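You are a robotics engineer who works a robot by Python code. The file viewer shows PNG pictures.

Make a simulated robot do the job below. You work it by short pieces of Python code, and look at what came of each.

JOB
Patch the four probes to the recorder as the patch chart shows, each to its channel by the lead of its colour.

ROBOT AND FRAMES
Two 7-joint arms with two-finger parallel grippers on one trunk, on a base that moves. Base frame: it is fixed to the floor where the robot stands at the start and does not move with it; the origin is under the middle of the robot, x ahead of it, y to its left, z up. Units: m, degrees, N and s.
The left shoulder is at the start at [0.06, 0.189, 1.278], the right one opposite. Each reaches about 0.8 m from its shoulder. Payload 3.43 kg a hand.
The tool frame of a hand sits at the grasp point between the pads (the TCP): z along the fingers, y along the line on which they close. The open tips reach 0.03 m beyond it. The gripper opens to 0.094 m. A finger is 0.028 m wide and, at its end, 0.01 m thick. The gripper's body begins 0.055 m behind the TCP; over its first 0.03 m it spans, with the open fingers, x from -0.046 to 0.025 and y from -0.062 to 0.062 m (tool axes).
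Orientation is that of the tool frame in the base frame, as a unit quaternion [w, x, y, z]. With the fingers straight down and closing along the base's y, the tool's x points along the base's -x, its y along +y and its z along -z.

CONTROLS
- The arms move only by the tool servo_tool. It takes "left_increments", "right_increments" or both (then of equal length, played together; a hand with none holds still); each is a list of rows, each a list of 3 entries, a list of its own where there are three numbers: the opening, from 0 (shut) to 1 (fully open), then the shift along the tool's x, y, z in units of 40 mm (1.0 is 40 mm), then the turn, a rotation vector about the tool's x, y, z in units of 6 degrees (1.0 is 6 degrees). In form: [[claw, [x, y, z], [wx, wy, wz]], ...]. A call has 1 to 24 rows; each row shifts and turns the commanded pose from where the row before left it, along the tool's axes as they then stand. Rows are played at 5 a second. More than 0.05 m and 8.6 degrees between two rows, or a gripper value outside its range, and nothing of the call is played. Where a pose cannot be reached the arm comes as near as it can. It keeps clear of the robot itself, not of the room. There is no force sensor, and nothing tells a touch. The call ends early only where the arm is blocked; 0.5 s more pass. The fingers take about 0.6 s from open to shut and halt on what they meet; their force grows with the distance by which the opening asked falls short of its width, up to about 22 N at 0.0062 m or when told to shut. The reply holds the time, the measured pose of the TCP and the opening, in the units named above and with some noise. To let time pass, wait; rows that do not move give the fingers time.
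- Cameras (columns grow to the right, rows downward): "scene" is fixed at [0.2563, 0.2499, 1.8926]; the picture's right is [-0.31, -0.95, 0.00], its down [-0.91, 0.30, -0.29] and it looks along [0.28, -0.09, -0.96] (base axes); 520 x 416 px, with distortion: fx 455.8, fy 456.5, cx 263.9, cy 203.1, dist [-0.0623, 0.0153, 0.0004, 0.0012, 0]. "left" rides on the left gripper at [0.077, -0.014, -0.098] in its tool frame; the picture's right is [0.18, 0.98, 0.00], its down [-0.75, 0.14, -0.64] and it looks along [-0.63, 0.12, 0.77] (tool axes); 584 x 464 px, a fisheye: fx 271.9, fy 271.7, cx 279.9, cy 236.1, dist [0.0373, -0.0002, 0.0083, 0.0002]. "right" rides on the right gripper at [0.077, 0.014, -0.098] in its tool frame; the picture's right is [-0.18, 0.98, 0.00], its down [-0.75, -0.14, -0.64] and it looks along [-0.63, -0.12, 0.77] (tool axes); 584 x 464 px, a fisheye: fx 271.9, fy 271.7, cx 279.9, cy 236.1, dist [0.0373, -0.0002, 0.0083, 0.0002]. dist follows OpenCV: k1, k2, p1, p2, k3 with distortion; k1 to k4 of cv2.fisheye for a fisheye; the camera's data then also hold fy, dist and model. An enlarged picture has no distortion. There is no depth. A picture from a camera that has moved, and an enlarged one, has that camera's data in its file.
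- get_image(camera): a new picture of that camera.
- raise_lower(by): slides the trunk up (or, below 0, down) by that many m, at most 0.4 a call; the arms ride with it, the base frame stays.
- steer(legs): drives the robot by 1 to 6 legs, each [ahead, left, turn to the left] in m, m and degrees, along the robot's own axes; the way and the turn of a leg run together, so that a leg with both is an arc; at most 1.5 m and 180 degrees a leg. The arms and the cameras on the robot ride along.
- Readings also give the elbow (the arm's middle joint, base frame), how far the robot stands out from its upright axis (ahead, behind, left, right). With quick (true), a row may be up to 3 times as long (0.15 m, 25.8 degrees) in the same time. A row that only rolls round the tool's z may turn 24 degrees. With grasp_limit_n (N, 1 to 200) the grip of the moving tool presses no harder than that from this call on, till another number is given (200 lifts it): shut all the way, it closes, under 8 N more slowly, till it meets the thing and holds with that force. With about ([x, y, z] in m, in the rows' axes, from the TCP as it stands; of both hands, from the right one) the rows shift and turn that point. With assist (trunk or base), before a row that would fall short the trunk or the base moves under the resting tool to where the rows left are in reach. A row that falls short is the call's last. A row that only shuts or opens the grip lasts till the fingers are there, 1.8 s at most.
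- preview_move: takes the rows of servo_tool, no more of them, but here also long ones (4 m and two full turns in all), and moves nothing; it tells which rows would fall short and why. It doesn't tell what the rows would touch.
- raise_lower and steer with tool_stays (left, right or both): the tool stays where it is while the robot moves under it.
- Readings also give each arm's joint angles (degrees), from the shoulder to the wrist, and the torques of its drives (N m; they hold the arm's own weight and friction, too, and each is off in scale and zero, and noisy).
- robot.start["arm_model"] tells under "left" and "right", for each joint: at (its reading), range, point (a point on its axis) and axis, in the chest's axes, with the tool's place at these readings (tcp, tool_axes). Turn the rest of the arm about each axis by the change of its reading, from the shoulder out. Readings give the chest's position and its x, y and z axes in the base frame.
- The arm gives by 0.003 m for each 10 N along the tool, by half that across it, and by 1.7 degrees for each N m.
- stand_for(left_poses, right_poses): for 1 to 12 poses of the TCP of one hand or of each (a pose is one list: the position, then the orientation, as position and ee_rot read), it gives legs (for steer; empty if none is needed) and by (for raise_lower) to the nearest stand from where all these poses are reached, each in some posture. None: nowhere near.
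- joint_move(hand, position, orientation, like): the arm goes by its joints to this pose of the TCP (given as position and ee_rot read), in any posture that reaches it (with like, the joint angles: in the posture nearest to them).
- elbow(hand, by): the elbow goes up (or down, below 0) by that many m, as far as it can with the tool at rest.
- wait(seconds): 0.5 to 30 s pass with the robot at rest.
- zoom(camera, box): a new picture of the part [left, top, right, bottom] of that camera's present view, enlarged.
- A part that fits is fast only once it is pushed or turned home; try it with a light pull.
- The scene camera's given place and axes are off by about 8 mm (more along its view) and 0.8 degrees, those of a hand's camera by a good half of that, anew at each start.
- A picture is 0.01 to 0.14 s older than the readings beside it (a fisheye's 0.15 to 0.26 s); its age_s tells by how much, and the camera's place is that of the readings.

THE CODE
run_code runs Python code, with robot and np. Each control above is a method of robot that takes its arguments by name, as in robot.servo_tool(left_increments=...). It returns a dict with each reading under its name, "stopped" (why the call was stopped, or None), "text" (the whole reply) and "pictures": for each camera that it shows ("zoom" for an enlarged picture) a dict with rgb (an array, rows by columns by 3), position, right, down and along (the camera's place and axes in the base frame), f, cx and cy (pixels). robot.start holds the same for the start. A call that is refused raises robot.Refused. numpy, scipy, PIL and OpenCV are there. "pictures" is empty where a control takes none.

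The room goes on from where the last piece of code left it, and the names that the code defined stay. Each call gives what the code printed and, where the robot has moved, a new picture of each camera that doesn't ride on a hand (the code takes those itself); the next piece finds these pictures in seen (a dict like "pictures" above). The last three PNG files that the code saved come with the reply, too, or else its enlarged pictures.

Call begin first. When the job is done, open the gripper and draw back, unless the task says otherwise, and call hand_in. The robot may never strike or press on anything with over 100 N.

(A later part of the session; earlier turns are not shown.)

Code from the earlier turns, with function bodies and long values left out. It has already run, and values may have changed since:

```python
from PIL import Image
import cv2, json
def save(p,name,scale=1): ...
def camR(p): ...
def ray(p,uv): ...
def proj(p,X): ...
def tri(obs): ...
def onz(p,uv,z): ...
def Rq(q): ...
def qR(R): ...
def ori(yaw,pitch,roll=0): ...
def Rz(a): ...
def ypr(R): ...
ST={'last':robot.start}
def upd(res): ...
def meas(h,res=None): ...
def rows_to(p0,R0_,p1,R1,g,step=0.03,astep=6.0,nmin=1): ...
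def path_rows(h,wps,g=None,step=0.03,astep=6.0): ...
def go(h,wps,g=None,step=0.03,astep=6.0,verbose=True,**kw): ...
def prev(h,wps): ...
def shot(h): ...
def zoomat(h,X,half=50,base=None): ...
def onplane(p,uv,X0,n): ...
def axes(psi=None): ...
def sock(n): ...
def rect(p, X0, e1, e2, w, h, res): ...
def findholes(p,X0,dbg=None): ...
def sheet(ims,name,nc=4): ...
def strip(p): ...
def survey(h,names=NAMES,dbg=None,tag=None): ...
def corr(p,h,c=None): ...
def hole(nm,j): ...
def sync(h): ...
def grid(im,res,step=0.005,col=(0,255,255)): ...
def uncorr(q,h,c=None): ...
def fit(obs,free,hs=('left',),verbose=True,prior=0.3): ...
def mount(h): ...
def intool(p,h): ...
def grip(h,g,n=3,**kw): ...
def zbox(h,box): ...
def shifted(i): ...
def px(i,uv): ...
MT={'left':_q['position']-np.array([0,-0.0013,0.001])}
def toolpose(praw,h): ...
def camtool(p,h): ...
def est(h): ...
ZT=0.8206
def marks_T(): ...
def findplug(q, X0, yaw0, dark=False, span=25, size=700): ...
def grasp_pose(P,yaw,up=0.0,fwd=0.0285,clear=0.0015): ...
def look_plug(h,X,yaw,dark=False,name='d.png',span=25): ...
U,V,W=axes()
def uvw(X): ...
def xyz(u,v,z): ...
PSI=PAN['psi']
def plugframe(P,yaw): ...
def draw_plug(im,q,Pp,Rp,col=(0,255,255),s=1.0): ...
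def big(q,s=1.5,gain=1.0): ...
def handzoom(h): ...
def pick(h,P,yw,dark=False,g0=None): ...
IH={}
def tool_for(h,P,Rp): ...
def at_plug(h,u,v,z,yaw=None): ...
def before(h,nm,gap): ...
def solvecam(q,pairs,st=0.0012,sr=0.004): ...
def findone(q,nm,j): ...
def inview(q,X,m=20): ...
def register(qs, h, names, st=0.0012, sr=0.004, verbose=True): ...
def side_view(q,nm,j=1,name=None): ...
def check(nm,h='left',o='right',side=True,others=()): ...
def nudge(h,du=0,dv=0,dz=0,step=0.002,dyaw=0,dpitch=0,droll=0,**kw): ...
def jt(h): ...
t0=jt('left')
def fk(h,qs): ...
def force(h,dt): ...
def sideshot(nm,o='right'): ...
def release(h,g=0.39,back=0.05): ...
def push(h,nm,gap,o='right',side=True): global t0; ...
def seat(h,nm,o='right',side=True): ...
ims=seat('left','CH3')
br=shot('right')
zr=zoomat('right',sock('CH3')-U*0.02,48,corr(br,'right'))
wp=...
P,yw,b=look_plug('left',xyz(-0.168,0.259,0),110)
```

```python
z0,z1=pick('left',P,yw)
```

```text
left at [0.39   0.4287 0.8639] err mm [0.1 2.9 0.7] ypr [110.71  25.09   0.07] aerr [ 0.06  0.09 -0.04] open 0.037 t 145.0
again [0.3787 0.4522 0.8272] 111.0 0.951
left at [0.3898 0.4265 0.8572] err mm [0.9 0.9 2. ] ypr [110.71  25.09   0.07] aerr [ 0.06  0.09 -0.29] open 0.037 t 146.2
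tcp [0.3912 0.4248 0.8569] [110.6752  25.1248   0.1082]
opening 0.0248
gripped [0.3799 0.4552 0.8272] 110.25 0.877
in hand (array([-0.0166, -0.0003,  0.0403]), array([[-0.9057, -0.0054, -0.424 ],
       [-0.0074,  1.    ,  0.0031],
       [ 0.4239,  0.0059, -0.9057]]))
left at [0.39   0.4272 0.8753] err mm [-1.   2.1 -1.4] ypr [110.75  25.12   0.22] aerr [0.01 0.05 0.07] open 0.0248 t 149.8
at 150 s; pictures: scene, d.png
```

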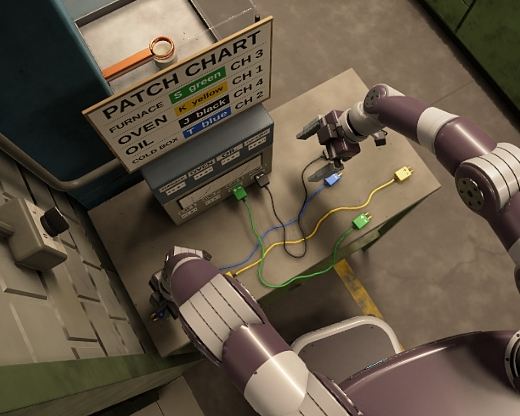

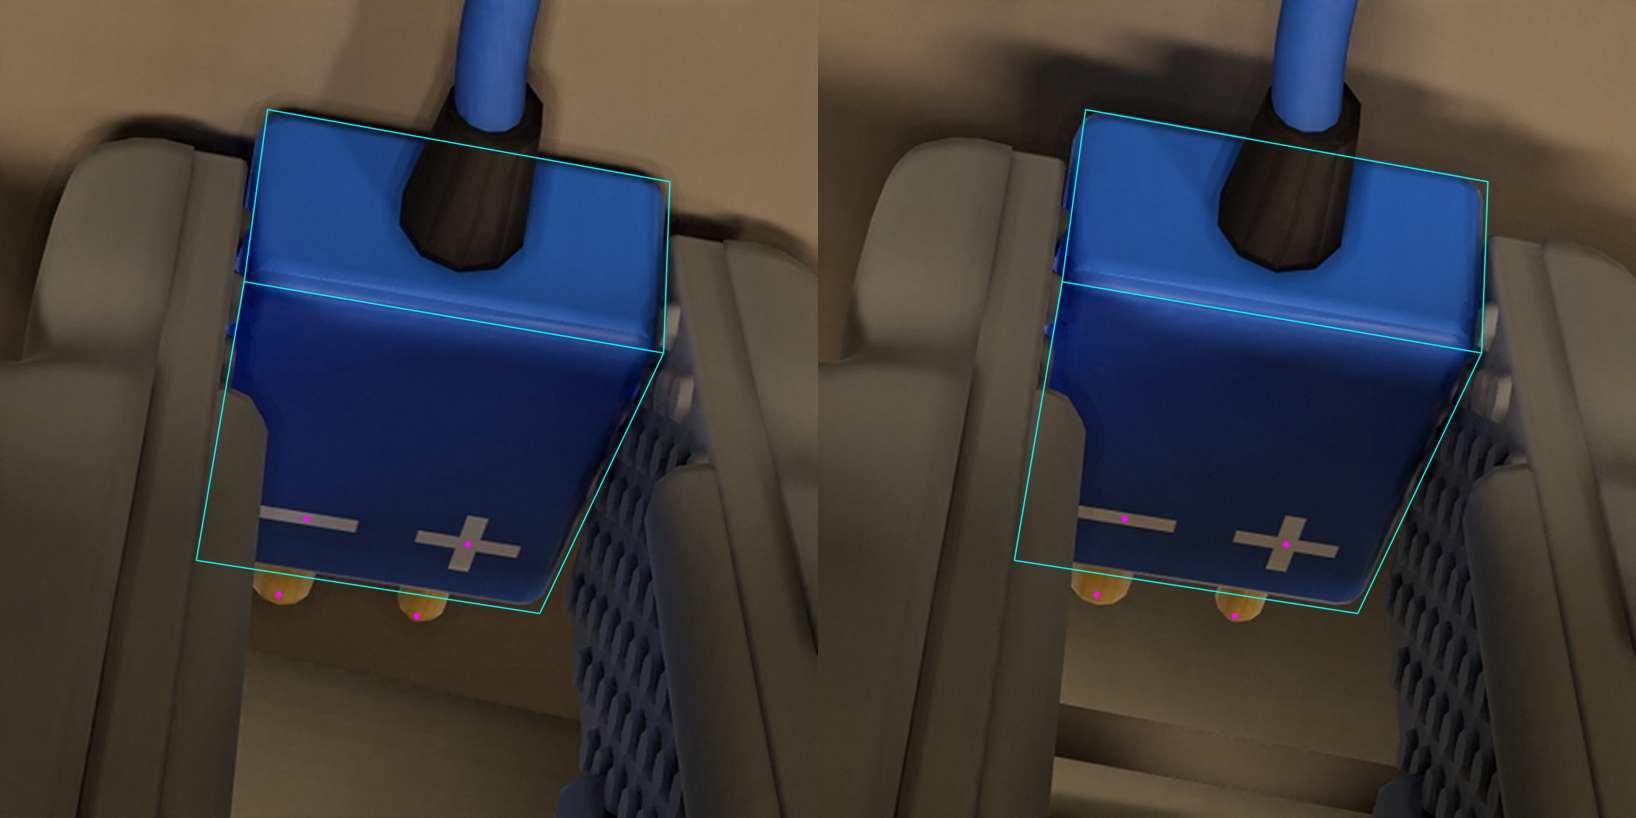

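```python
def fixIH(h,dz=-0.0283):
    t,Ri=IH[h]; up=Ri[:,2]; mk=t+Ri@np.array([-0.0082,0,0.0066]); d=mk-MT[h]
    s=(dz+0.0066-MT[h]@up)/(d@up); t2=MT[h]+d*s-Ri@np.array([-0.0082,0,0.0066])+Ri[:,1]*0.0004
    IH[h]=(t2,Ri); print('in hand',t2)
fixIH('left')
go('left',[at_plug('left',-0.15,0.245,0.90,100),at_plug('left',-0.08,0.21,0.91,75),at_plug('left',-0.05,0.12,0.90,42),before('left','CH2',0.032)],step=0.012,astep=3.5)
z1=zbox('scene',[130,130,430,370])
go('right',[(xyz(-0.06,-0.15,0.975),ori(PSI+72,33))])
go('left',[before('left','CH2',0.0148+0.006)],step=0.005)
check('CH2',others=['CH1']); save(z1,'z1.png',1.6)
```

```text
in hand [-0.0153 -0.0001  0.0384]
left at [0.5319 0.2502 0.8924] err mm [-1.3  2.4  0.8] ypr [13.65 25.08  0.5 ] aerr [0.31 0.08 0.4 ] open 0.0248 t 157.6
right at [0.5771 0.0741 0.9776] err mm [1.7 2.2 2.6] ypr [84.7  33.16 -0.2 ] aerr [ 0.14 -0.21 -0.12] open 0.0941 t 158.7
left at [0.543  0.2521 0.8926] err mm [-1.2  1.8  1. ] ypr [13.65 25.08  0.5 ] aerr [0.31 0.08 0.4 ] open 0.0248 t 159.7
left holes [('CH2', 0, [np.float64(-0.2), np.float64(-0.4)]), ('CH1', 0, [np.float64(0.4), np.float64(-0.4)])] maxres 0.02
tips rel. socket u,v,z mm [-5.9   1.45 -0.89] roll,pitch,yaw [0.18 0.07 0.33]
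right holes [('CH1', 0, [np.float64(3.8), np.float64(-1.7)]), ('CH1', 1, [np.float64(3.7), np.float64(-1.7)]), ('CH2', 0, [np.float64(3.0), np.float64(-2.0)]), ('CH2', 1, [np.float64(3.0), np.float64(-1.8)])] maxres 0.13
at 160 s; pictures: scene, d.png, z1.png
```

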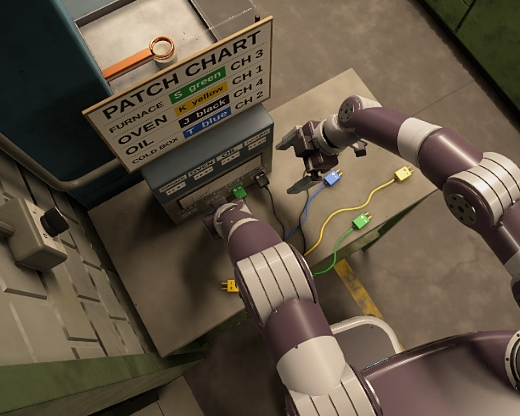

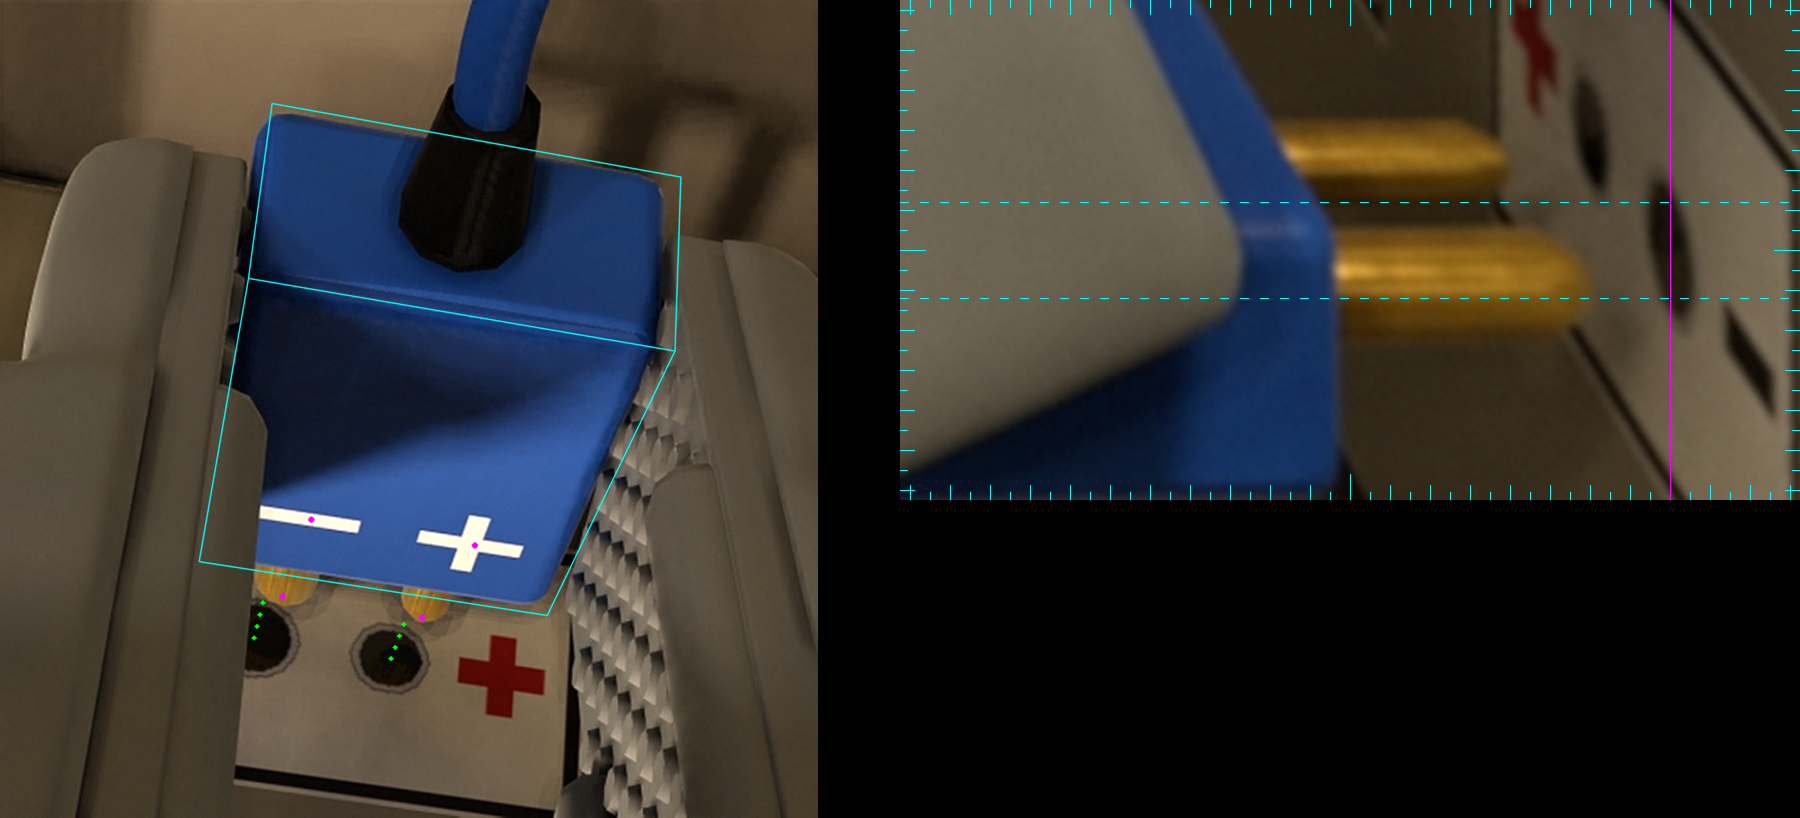

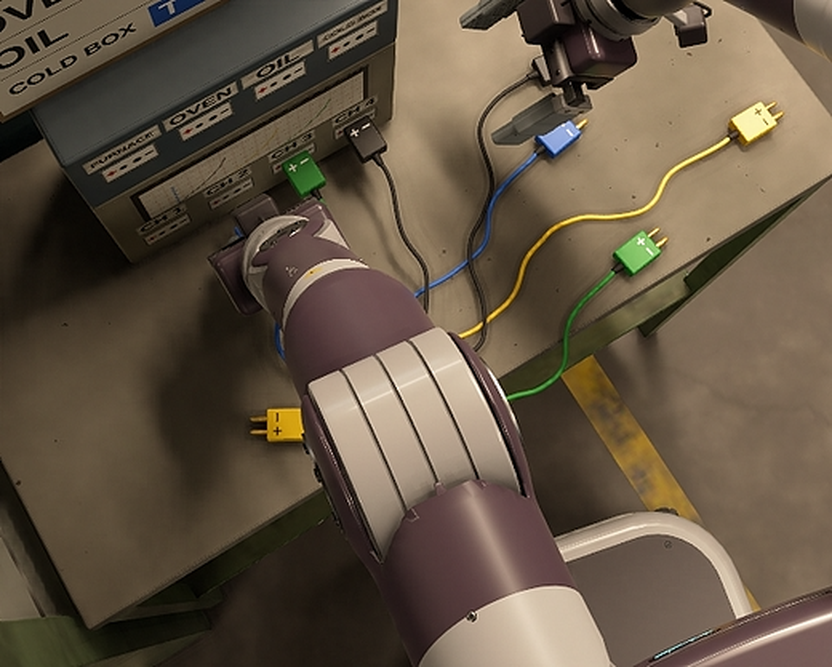

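```python
nudge('left',0,-1.75,2.5,dyaw=-0.3)
check('CH2',others=['CH1'])
```

```text
left at [0.5444 0.2513 0.8941] err mm [0.  1.4 0.8] ypr [13.03 25.04  0.4 ] aerr [ 0.05 -0.01 -0.25] open 0.0248 t 160.9
left holes [('CH1', 0, [np.float64(1.6), np.float64(-0.9)])] maxres 0.0
tips rel. socket u,v,z mm [-4.64  0.3   1.37] roll,pitch,yaw [ 0.19  0.09 -0.21]
right holes [('CH1', 0, [np.float64(4.0), np.float64(-1.7)]), ('CH1', 1, [np.float64(3.9), np.float64(-1.7)]), ('CH2', 0, [np.float64(3.3), np.float64(-2.1)]), ('CH2', 1, [np.float64(3.3), np.float64(-2.0)])] maxres 0.14
at 161 s; pictures: scene, d.png
```

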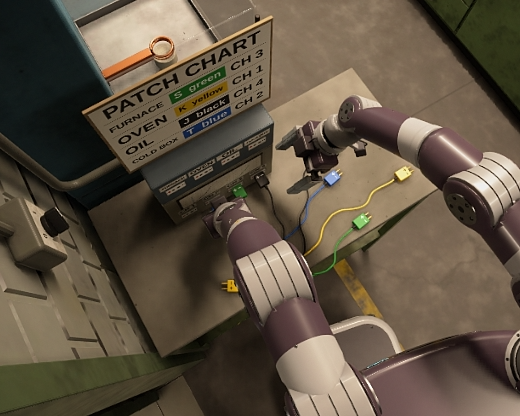

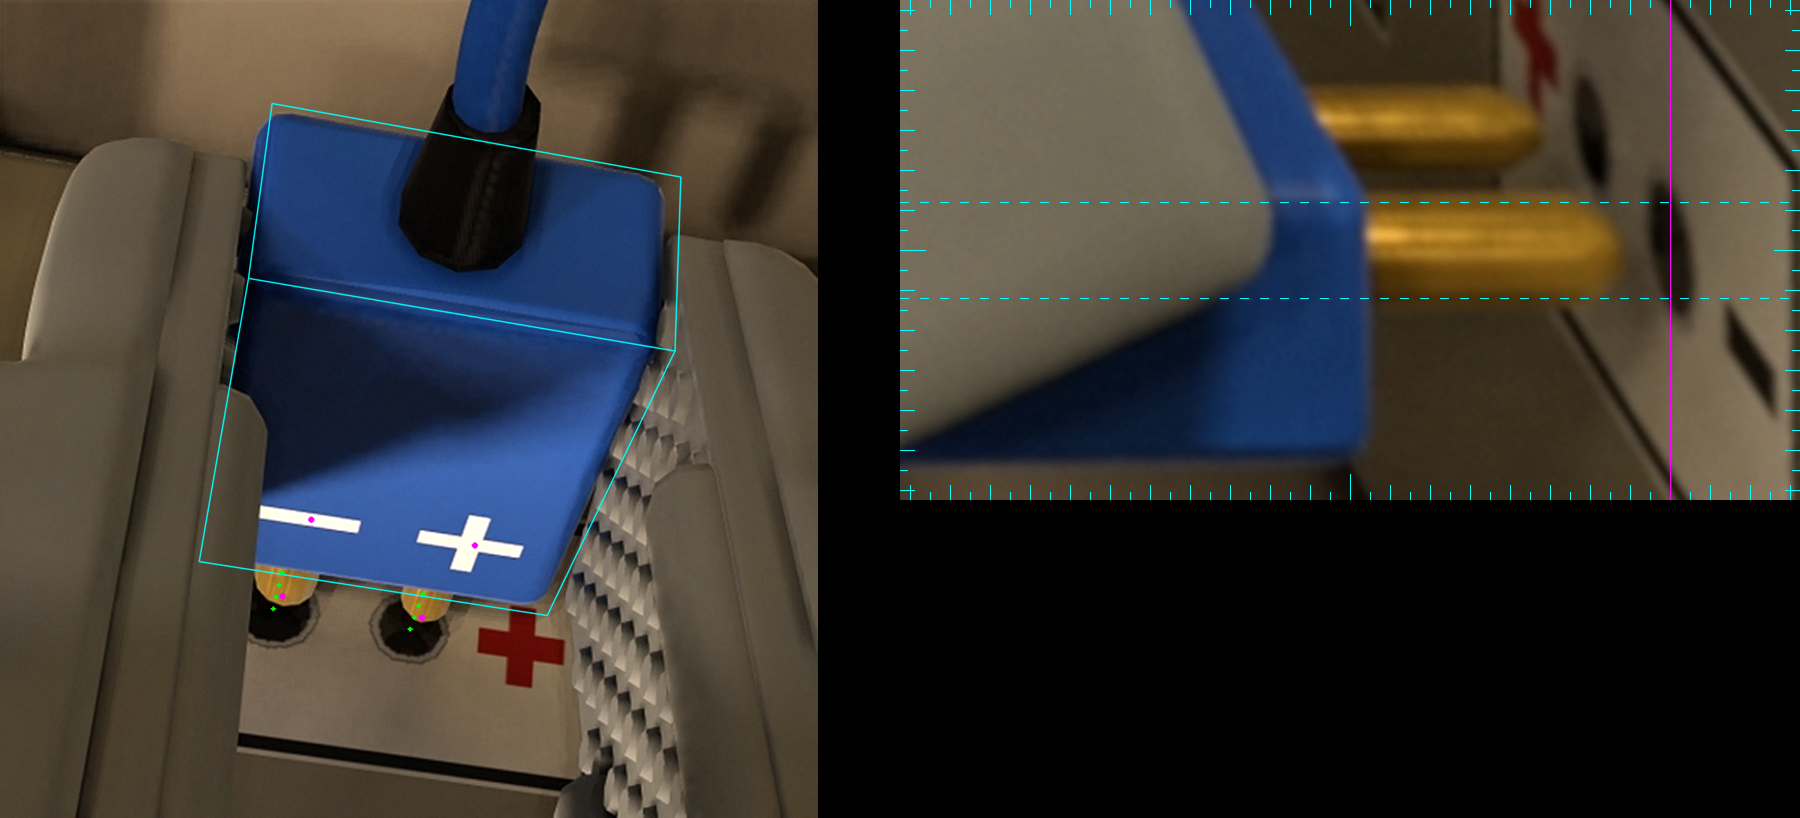

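```python
def push(h,nm,gap,o='right',side=True):
    global t0
    upd(robot.wait(seconds=0.5)); t0=jt(h); u0=uvw(meas(h)[0])[0]; tot=0; ims=[]
    plan=[gap+3,3,4,4,2,2,2,2]
    for k,d in enumerate(plan):
        nudge(h,d,0,0,verbose=False); upd(robot.wait(seconds=0.5)); tot+=d
        F=force(h,jt(h)-t0); print('cmd depth %.1f'%(tot-gap),'read depth %.1f'%((uvw(meas(h)[0])[0]-u0)*1000-gap),F)
        if k in(1,len(plan)-1) and side: ims.append(sideshot(nm,o))
        if (k<2 and F[0]>6) or F[0]>18:
            print('resistance; stop')
            if side: ims.append(sideshot(nm,o))
            break
    ims.append(cv2.resize(big(handzoom(h),1,1.5),(500,500))); sheet(ims,'d.png',2)
nudge('left',0,-0.6,0.3)
push('left','CH2',2.2)
```

```text
left at [0.5448 0.2511 0.8948] err mm [-0.8  0.7  1.4] ypr [13.03 25.04  0.4 ] aerr [ 0.04 -0.03 -0.01] open 0.0248 t 161.7
cmd depth 3.0 read depth 3.3 [ 0.3 -0.7  0.1]
cmd depth 6.0 read depth 4.7 [ 1.8 -1.4  0.3]
cmd depth 10.0 read depth 8.1 [ 2.4 -2.   0.9]
cmd depth 14.0 read depth 11.2 [ 5.9 -1.4  1. ]
cmd depth 16.0 read depth 13.5 [ 7.2 -2.7 -2.5]
cmd depth 18.0 read depth 14.3 [ 6.6 -2.6 -1.8]
cmd depth 20.0 read depth 15.0 [ 8.8 -2.6 -0.2]
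cmd depth 22.0 read depth 15.0 [11.1 -2.3 -2.3]
at 172 s; pictures: scene, d.png
```

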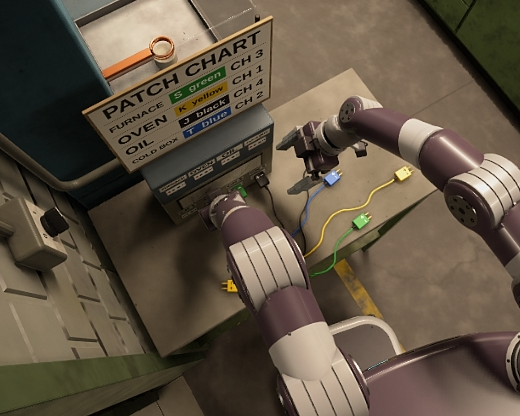

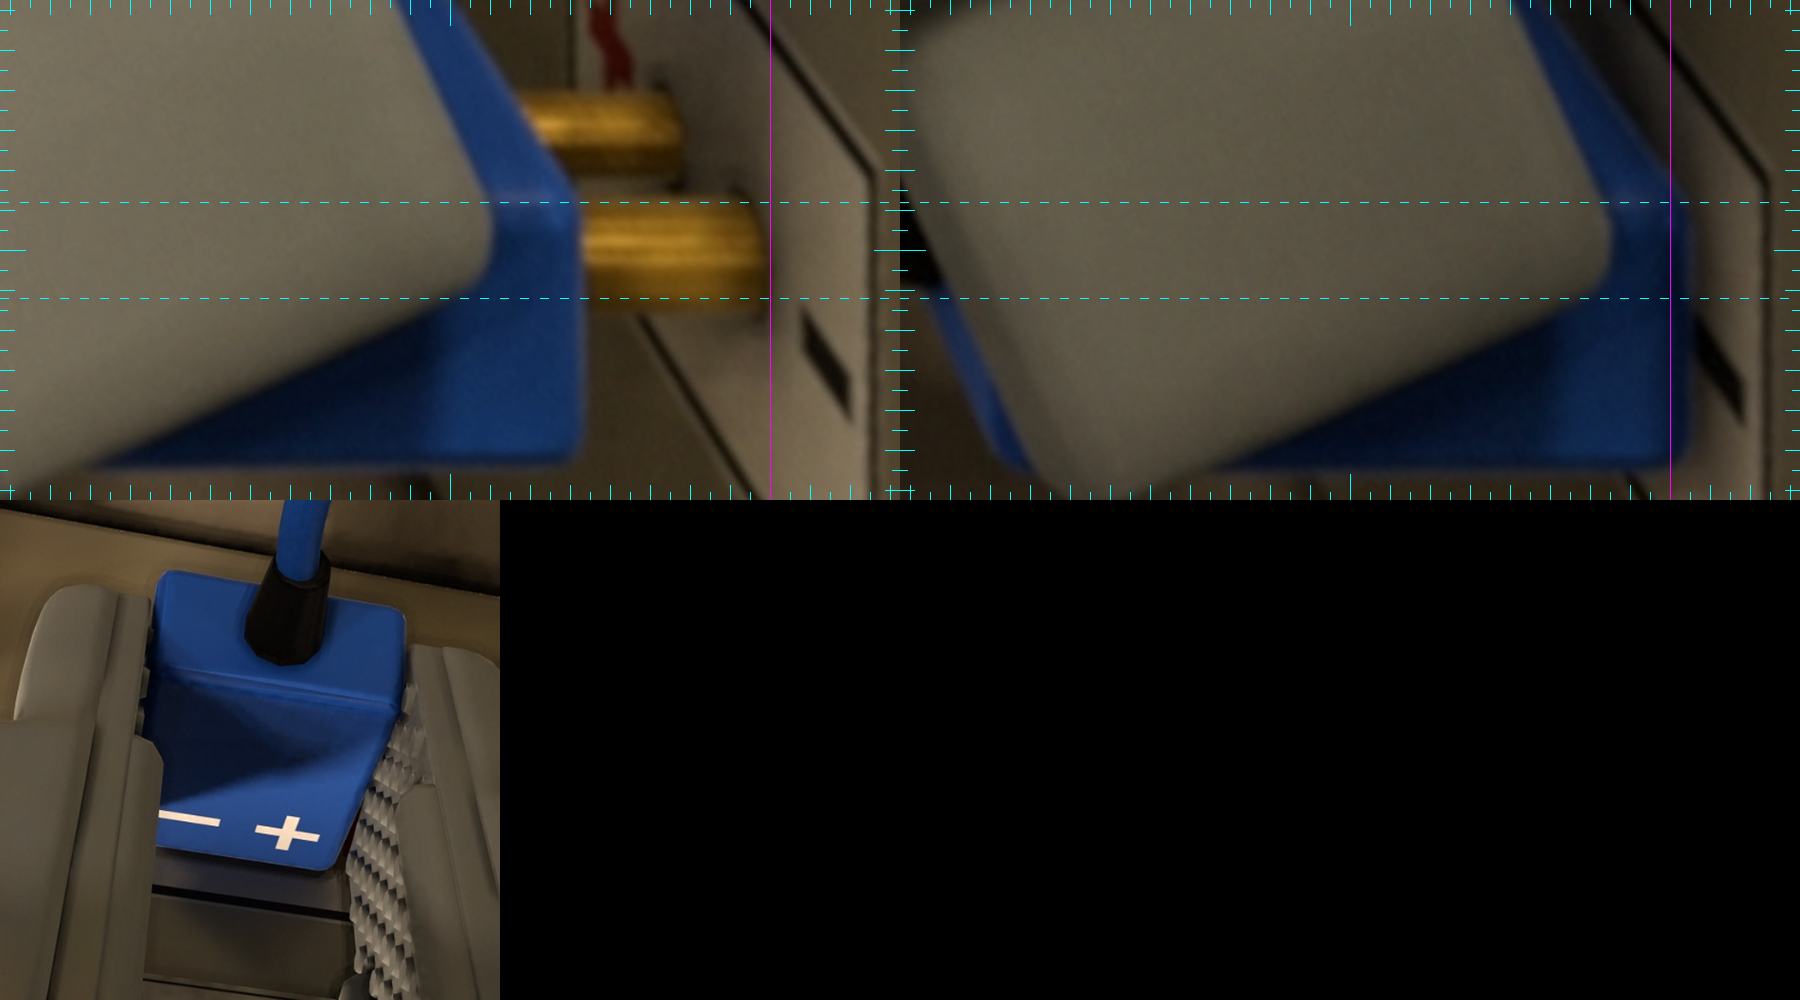

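```python
ims=seat('left','CH2')
release('left')
upd(robot.wait(seconds=0.5)); br=shot('right'); zr=zoomat('right',sock('CH2')-U*0.02,48,corr(br,'right'))
go('left',[(xyz(-0.13,0.10,0.95),ori(PSI+50,20)),(xyz(-0.19,0.13,0.94),ori(85,15))])
upd(robot.wait(seconds=0.5)); b=est('left'); sheet(ims+[big(zr,1,1.3),big(b,1.4,1.2)],'d.png',2)
def topmap(q,c,size=0.5,res=5e-4,z=None):
    n=int(size/res); return grid(rect(q,xyz(c[0],c[1],z or ZT+0.006),-V,-U,n,n,res),res,0.01)
Image.fromarray(topmap(corr(b,'left'),(-0.16,0.07),0.3,3.5e-4)).save('m.png')
```

```text
2 [13.7 -2.2 -0.4] [-0.0328  0.0319  0.8944]
-8 [ 0.1 -1.7  2.1] [-0.0331  0.0319  0.894 ]
-3.5 [-4.  -2.8  2.7] [-0.0338  0.0309  0.8948]
left at [0.5229 0.244  0.9388] err mm [-0.6 -1.   1.4] ypr [13.35 25.27  0.19] aerr [ 0.16 -0.15  0.05] open 0.0369 t 179.8
left at [0.3851 0.3159 0.9407] err mm [-1.5 -0.2  0.7] ypr [84.89 15.63 -0.28] aerr [ 0.6  -0.33 -0.11] open 0.0369 t 183.4
at 184 s; pictures: scene, d.png, m.png
```

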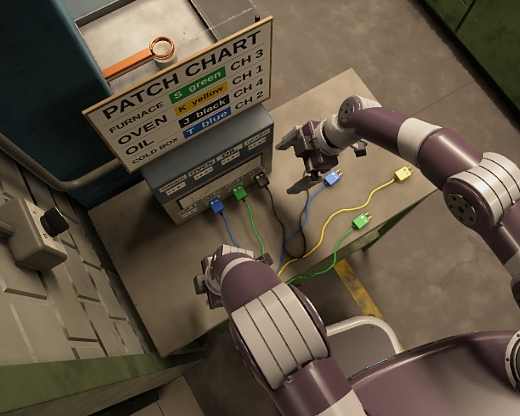

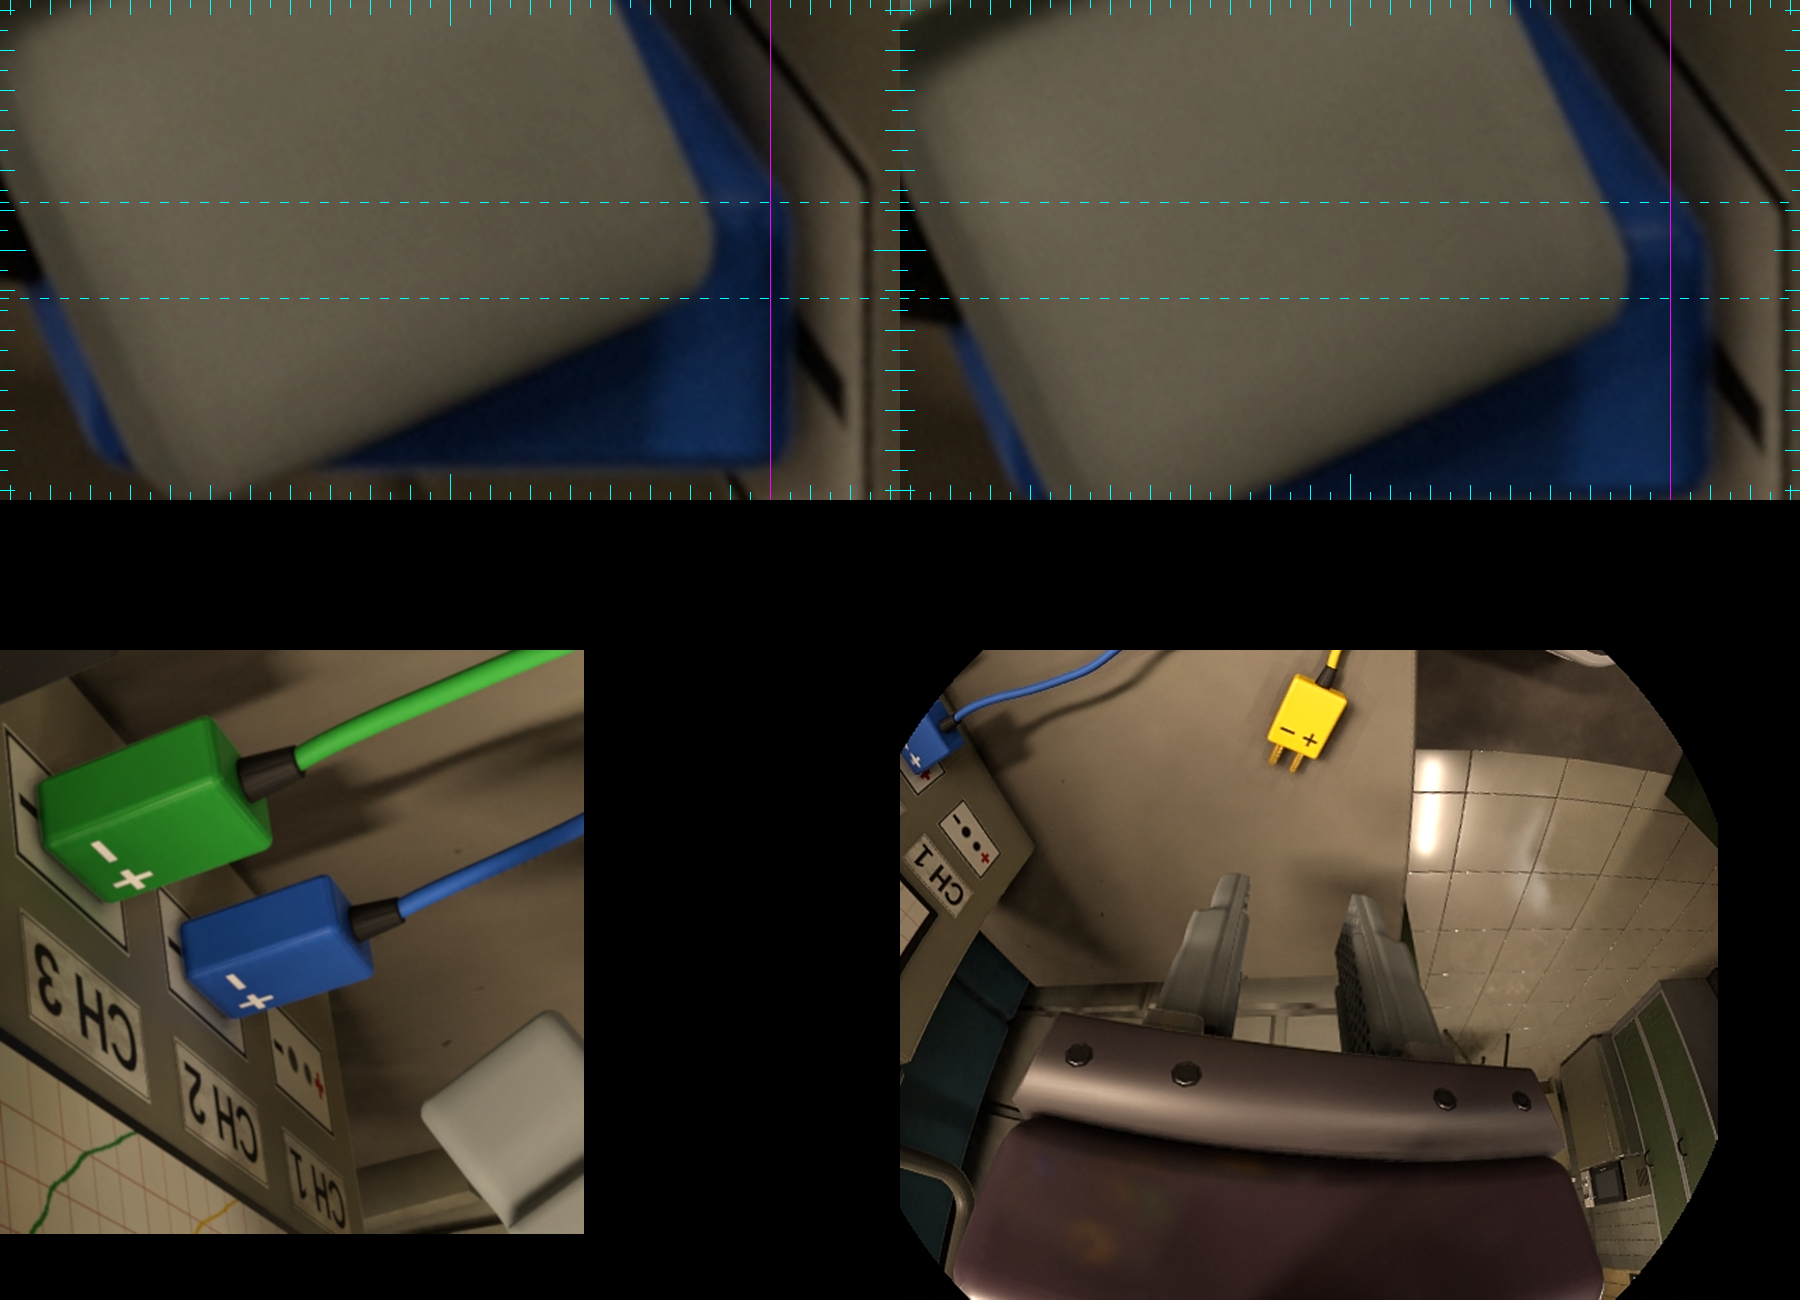

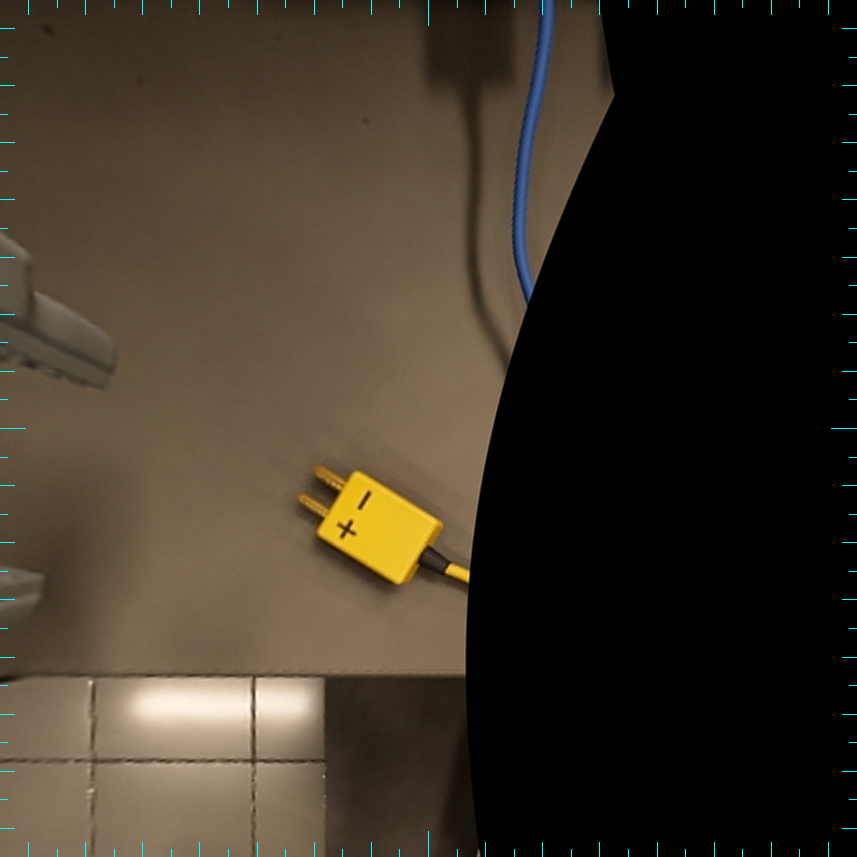

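```python
go('left',[grasp_pose(xyz(-0.186,0.102,0),70,up=0.05)])
P,yw,b=look_plug('left',xyz(-0.190,0.095,0),70,dark=True); print(ST['last']['left_joint angles'],uvw(P)); save(b,'l.png',1.5)
```

```text
left at [0.387  0.2629 0.9068] err mm [ 0.1 -0.   1.6] ypr [70.44 24.84  0.14] aerr [-0.11  0.19  0.44] open 0.0369 t 185.0
plug [0.3957 0.2868 0.8272] 71.25 0.858
[-1.3, 6.3, 72.5, 83.3, -69.0, 25.2, 136.9] [-0.1876  0.0994  0.8272]
at 185 s; pictures: scene, d.png, l.png
```

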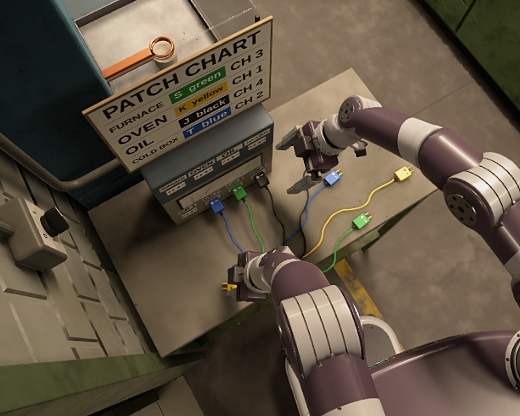

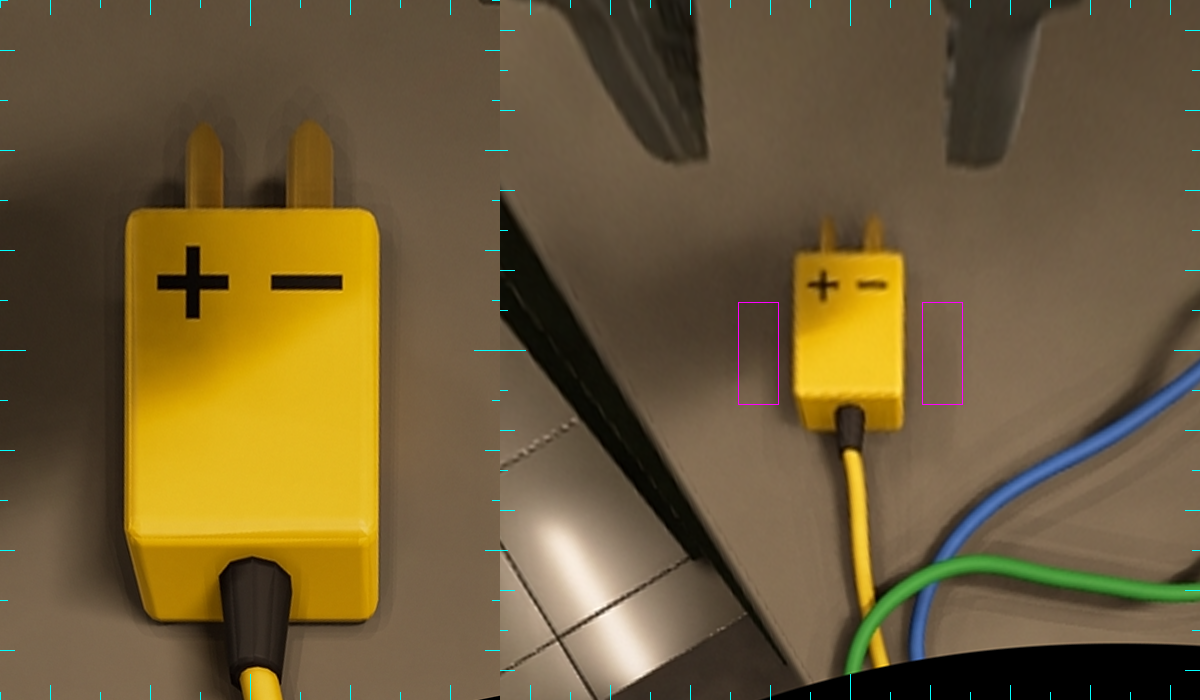

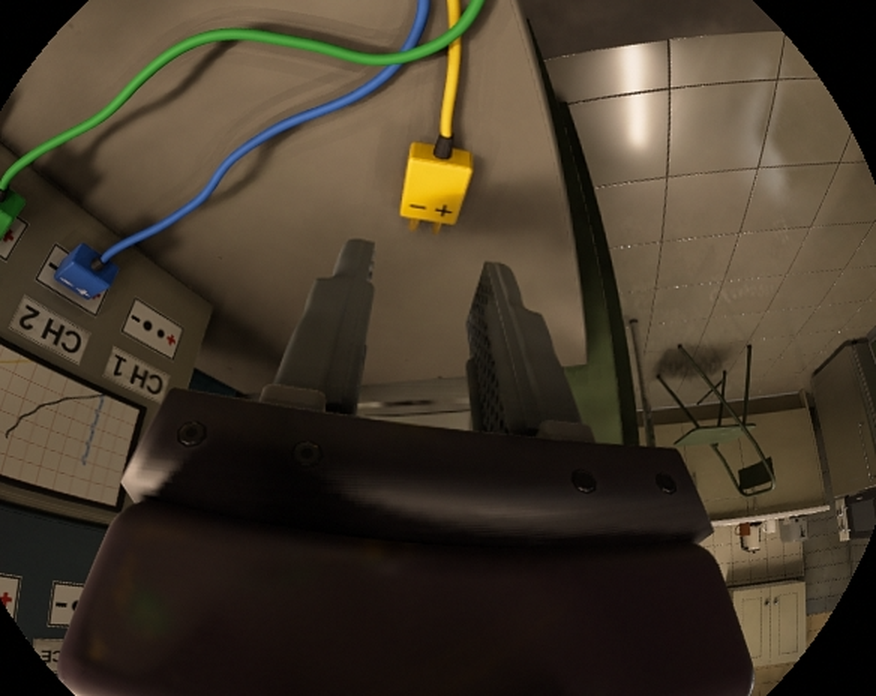

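```python
z0,z1=pick('left',P,yw,dark=True); fixIH('left',-0.029)
```

```text
left at [0.3837 0.2624 0.8624] err mm [-2.9  2.6 -0.8] ypr [70.82 25.2   0.37] aerr [ 0.31  0.29 -0.43] open 0.0369 t 186.6
again [0.3944 0.2868 0.8272] 71.5 0.822
left at [0.3877 0.2619 0.8543] err mm [ 1.1  2.1 -0.9] ypr [71.46 25.1  -0.13] aerr [ 0.06 -0.15  0.21] open 0.0369 t 188.0
tcp [0.3874 0.2599 0.855 ] [71.4064 25.05   -0.1635]
opening 0.0251
gripped [0.3968 0.2872 0.8272] 71.25 0.601
in hand (array([-0.0146, -0.0004,  0.0375]), array([[-0.9063, -0.0033, -0.4227],
       [-0.0027,  1.    , -0.002 ],
       [ 0.4227, -0.0007, -0.9063]]))
left at [0.3863 0.2609 0.8759] err mm [-0.8  1.1  0.8] ypr [71.28 25.03 -0.18] aerr [ 0.01 -0.07 -0.12] open 0.0251 t 191.4
in hand [-0.0158  0.0002  0.0394]
at 192 s; pictures: scene, d.png
```

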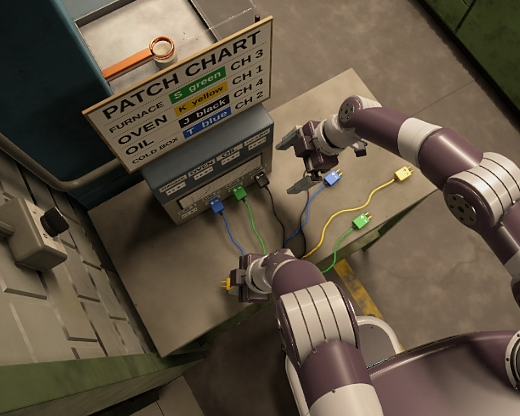

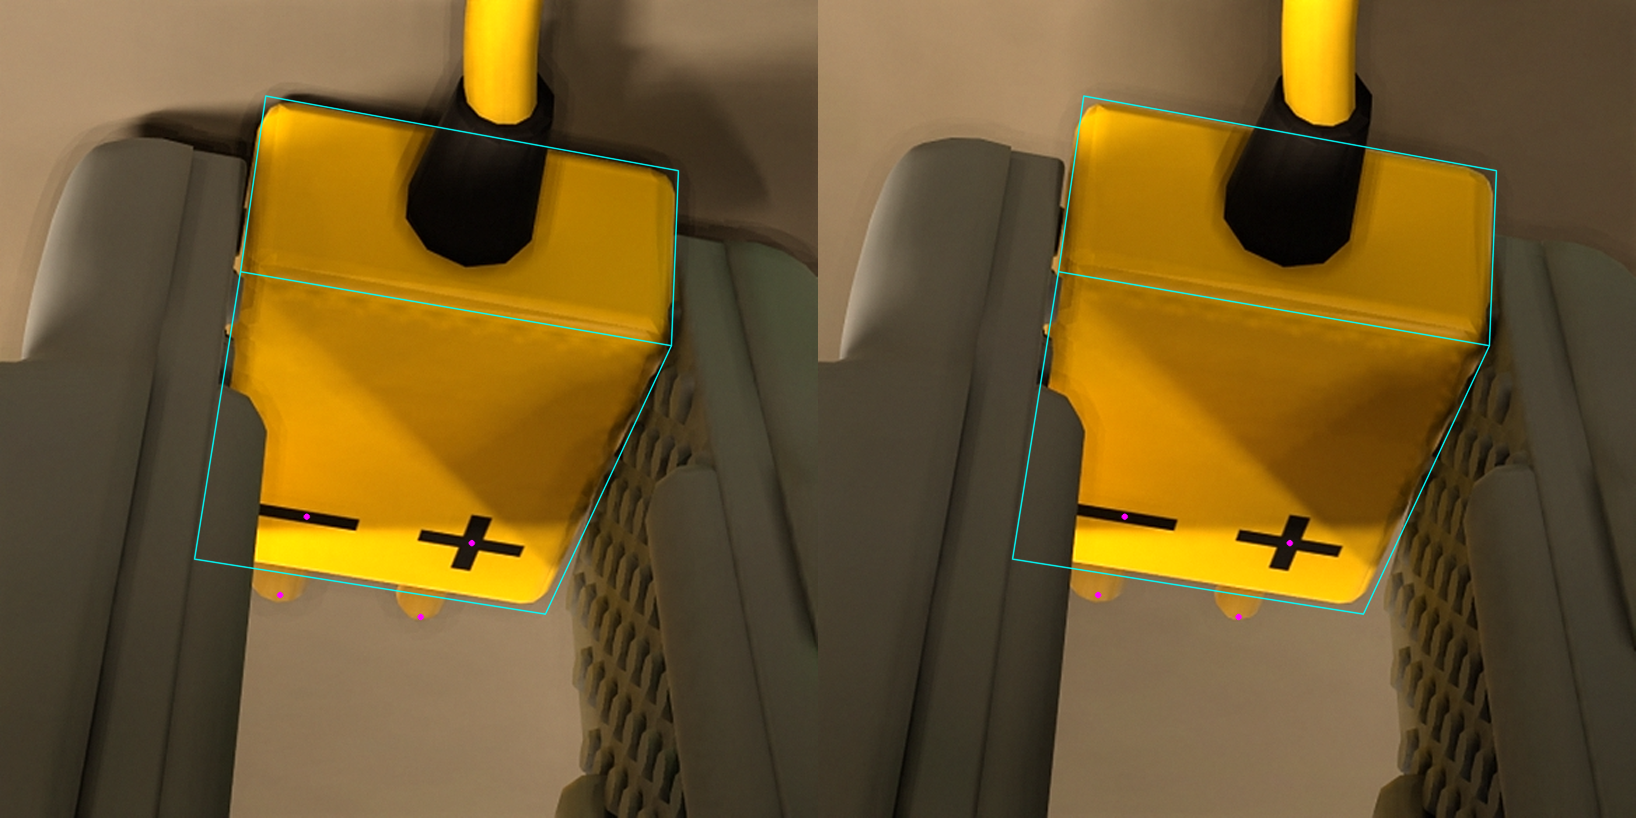

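```python
go('left',[at_plug('left',-0.13,0.125,0.853,55),at_plug('left',-0.07,0.115,0.858,30)],step=0.008,astep=3)
z1=zbox('scene',[170,130,430,338])
go('left',[before('left','CH1',0.032)],step=0.008,astep=3)
z2=zbox('scene',[170,130,430,338]); sheet([big(z1,1.7),big(z2,1.7)],'z1.png',2)
```

```text
left at [0.481  0.3128 0.886 ] err mm [ 0.8  0.3 -1. ] ypr [30.14 25.09 -0.18] aerr [-0.01 -0.1  -0.01] open 0.0248 t 195.6
left at [0.52   0.3103 0.8935] err mm [1.3 2.  1.2] ypr [13.07 24.78  0.07] aerr [0.13 0.26 0.1 ] open 0.0248 t 197.2
at 197 s; pictures: scene, z1.png
```

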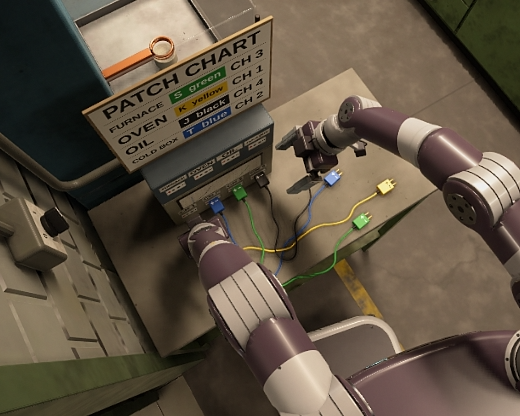

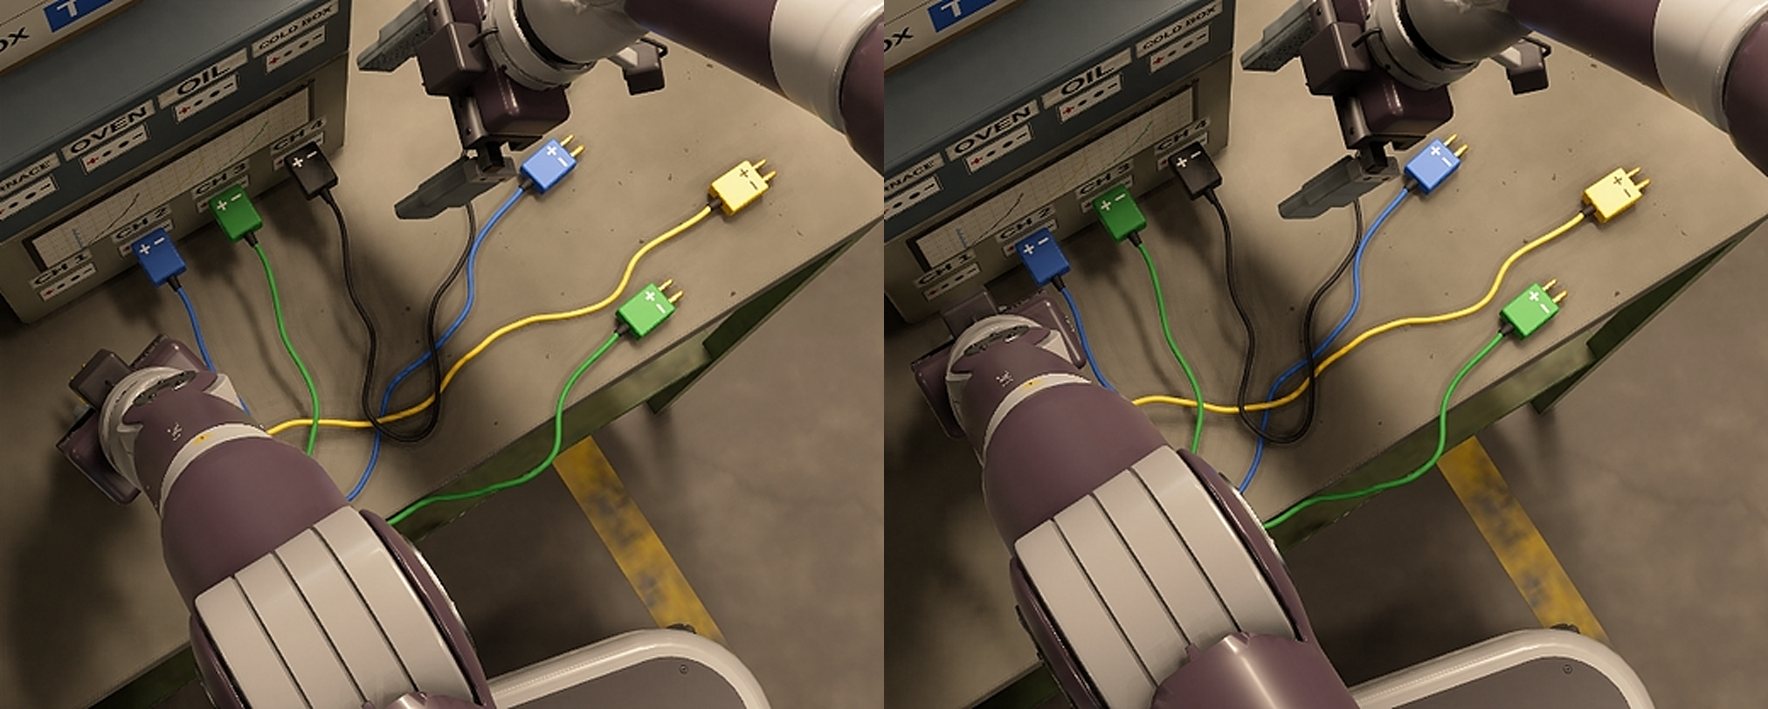

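```python
go('left',[before('left','CH1',0.0148+0.006)],step=0.005)
check('CH1')
```

```text
left at [0.5301 0.312  0.8929] err mm [0.5 1.2 0.6] ypr [13.03 24.74 -0.04] aerr [0.02 0.28 0.06] open 0.0248 t 198.3
left holes [('CH1', 0, [np.float64(0.1), np.float64(0.1)])] maxres 0.0
tips rel. socket u,v,z mm [-4.45 -0.06 -0.9 ] roll,pitch,yaw [-0.03  0.3   0.07]
right holes [('CH1', 0, [np.float64(4.9), np.float64(-3.9)]), ('CH1', 1, [np.float64(4.7), np.float64(-4.0)])] maxres 0.03
at 199 s; pictures: scene, d.png
```

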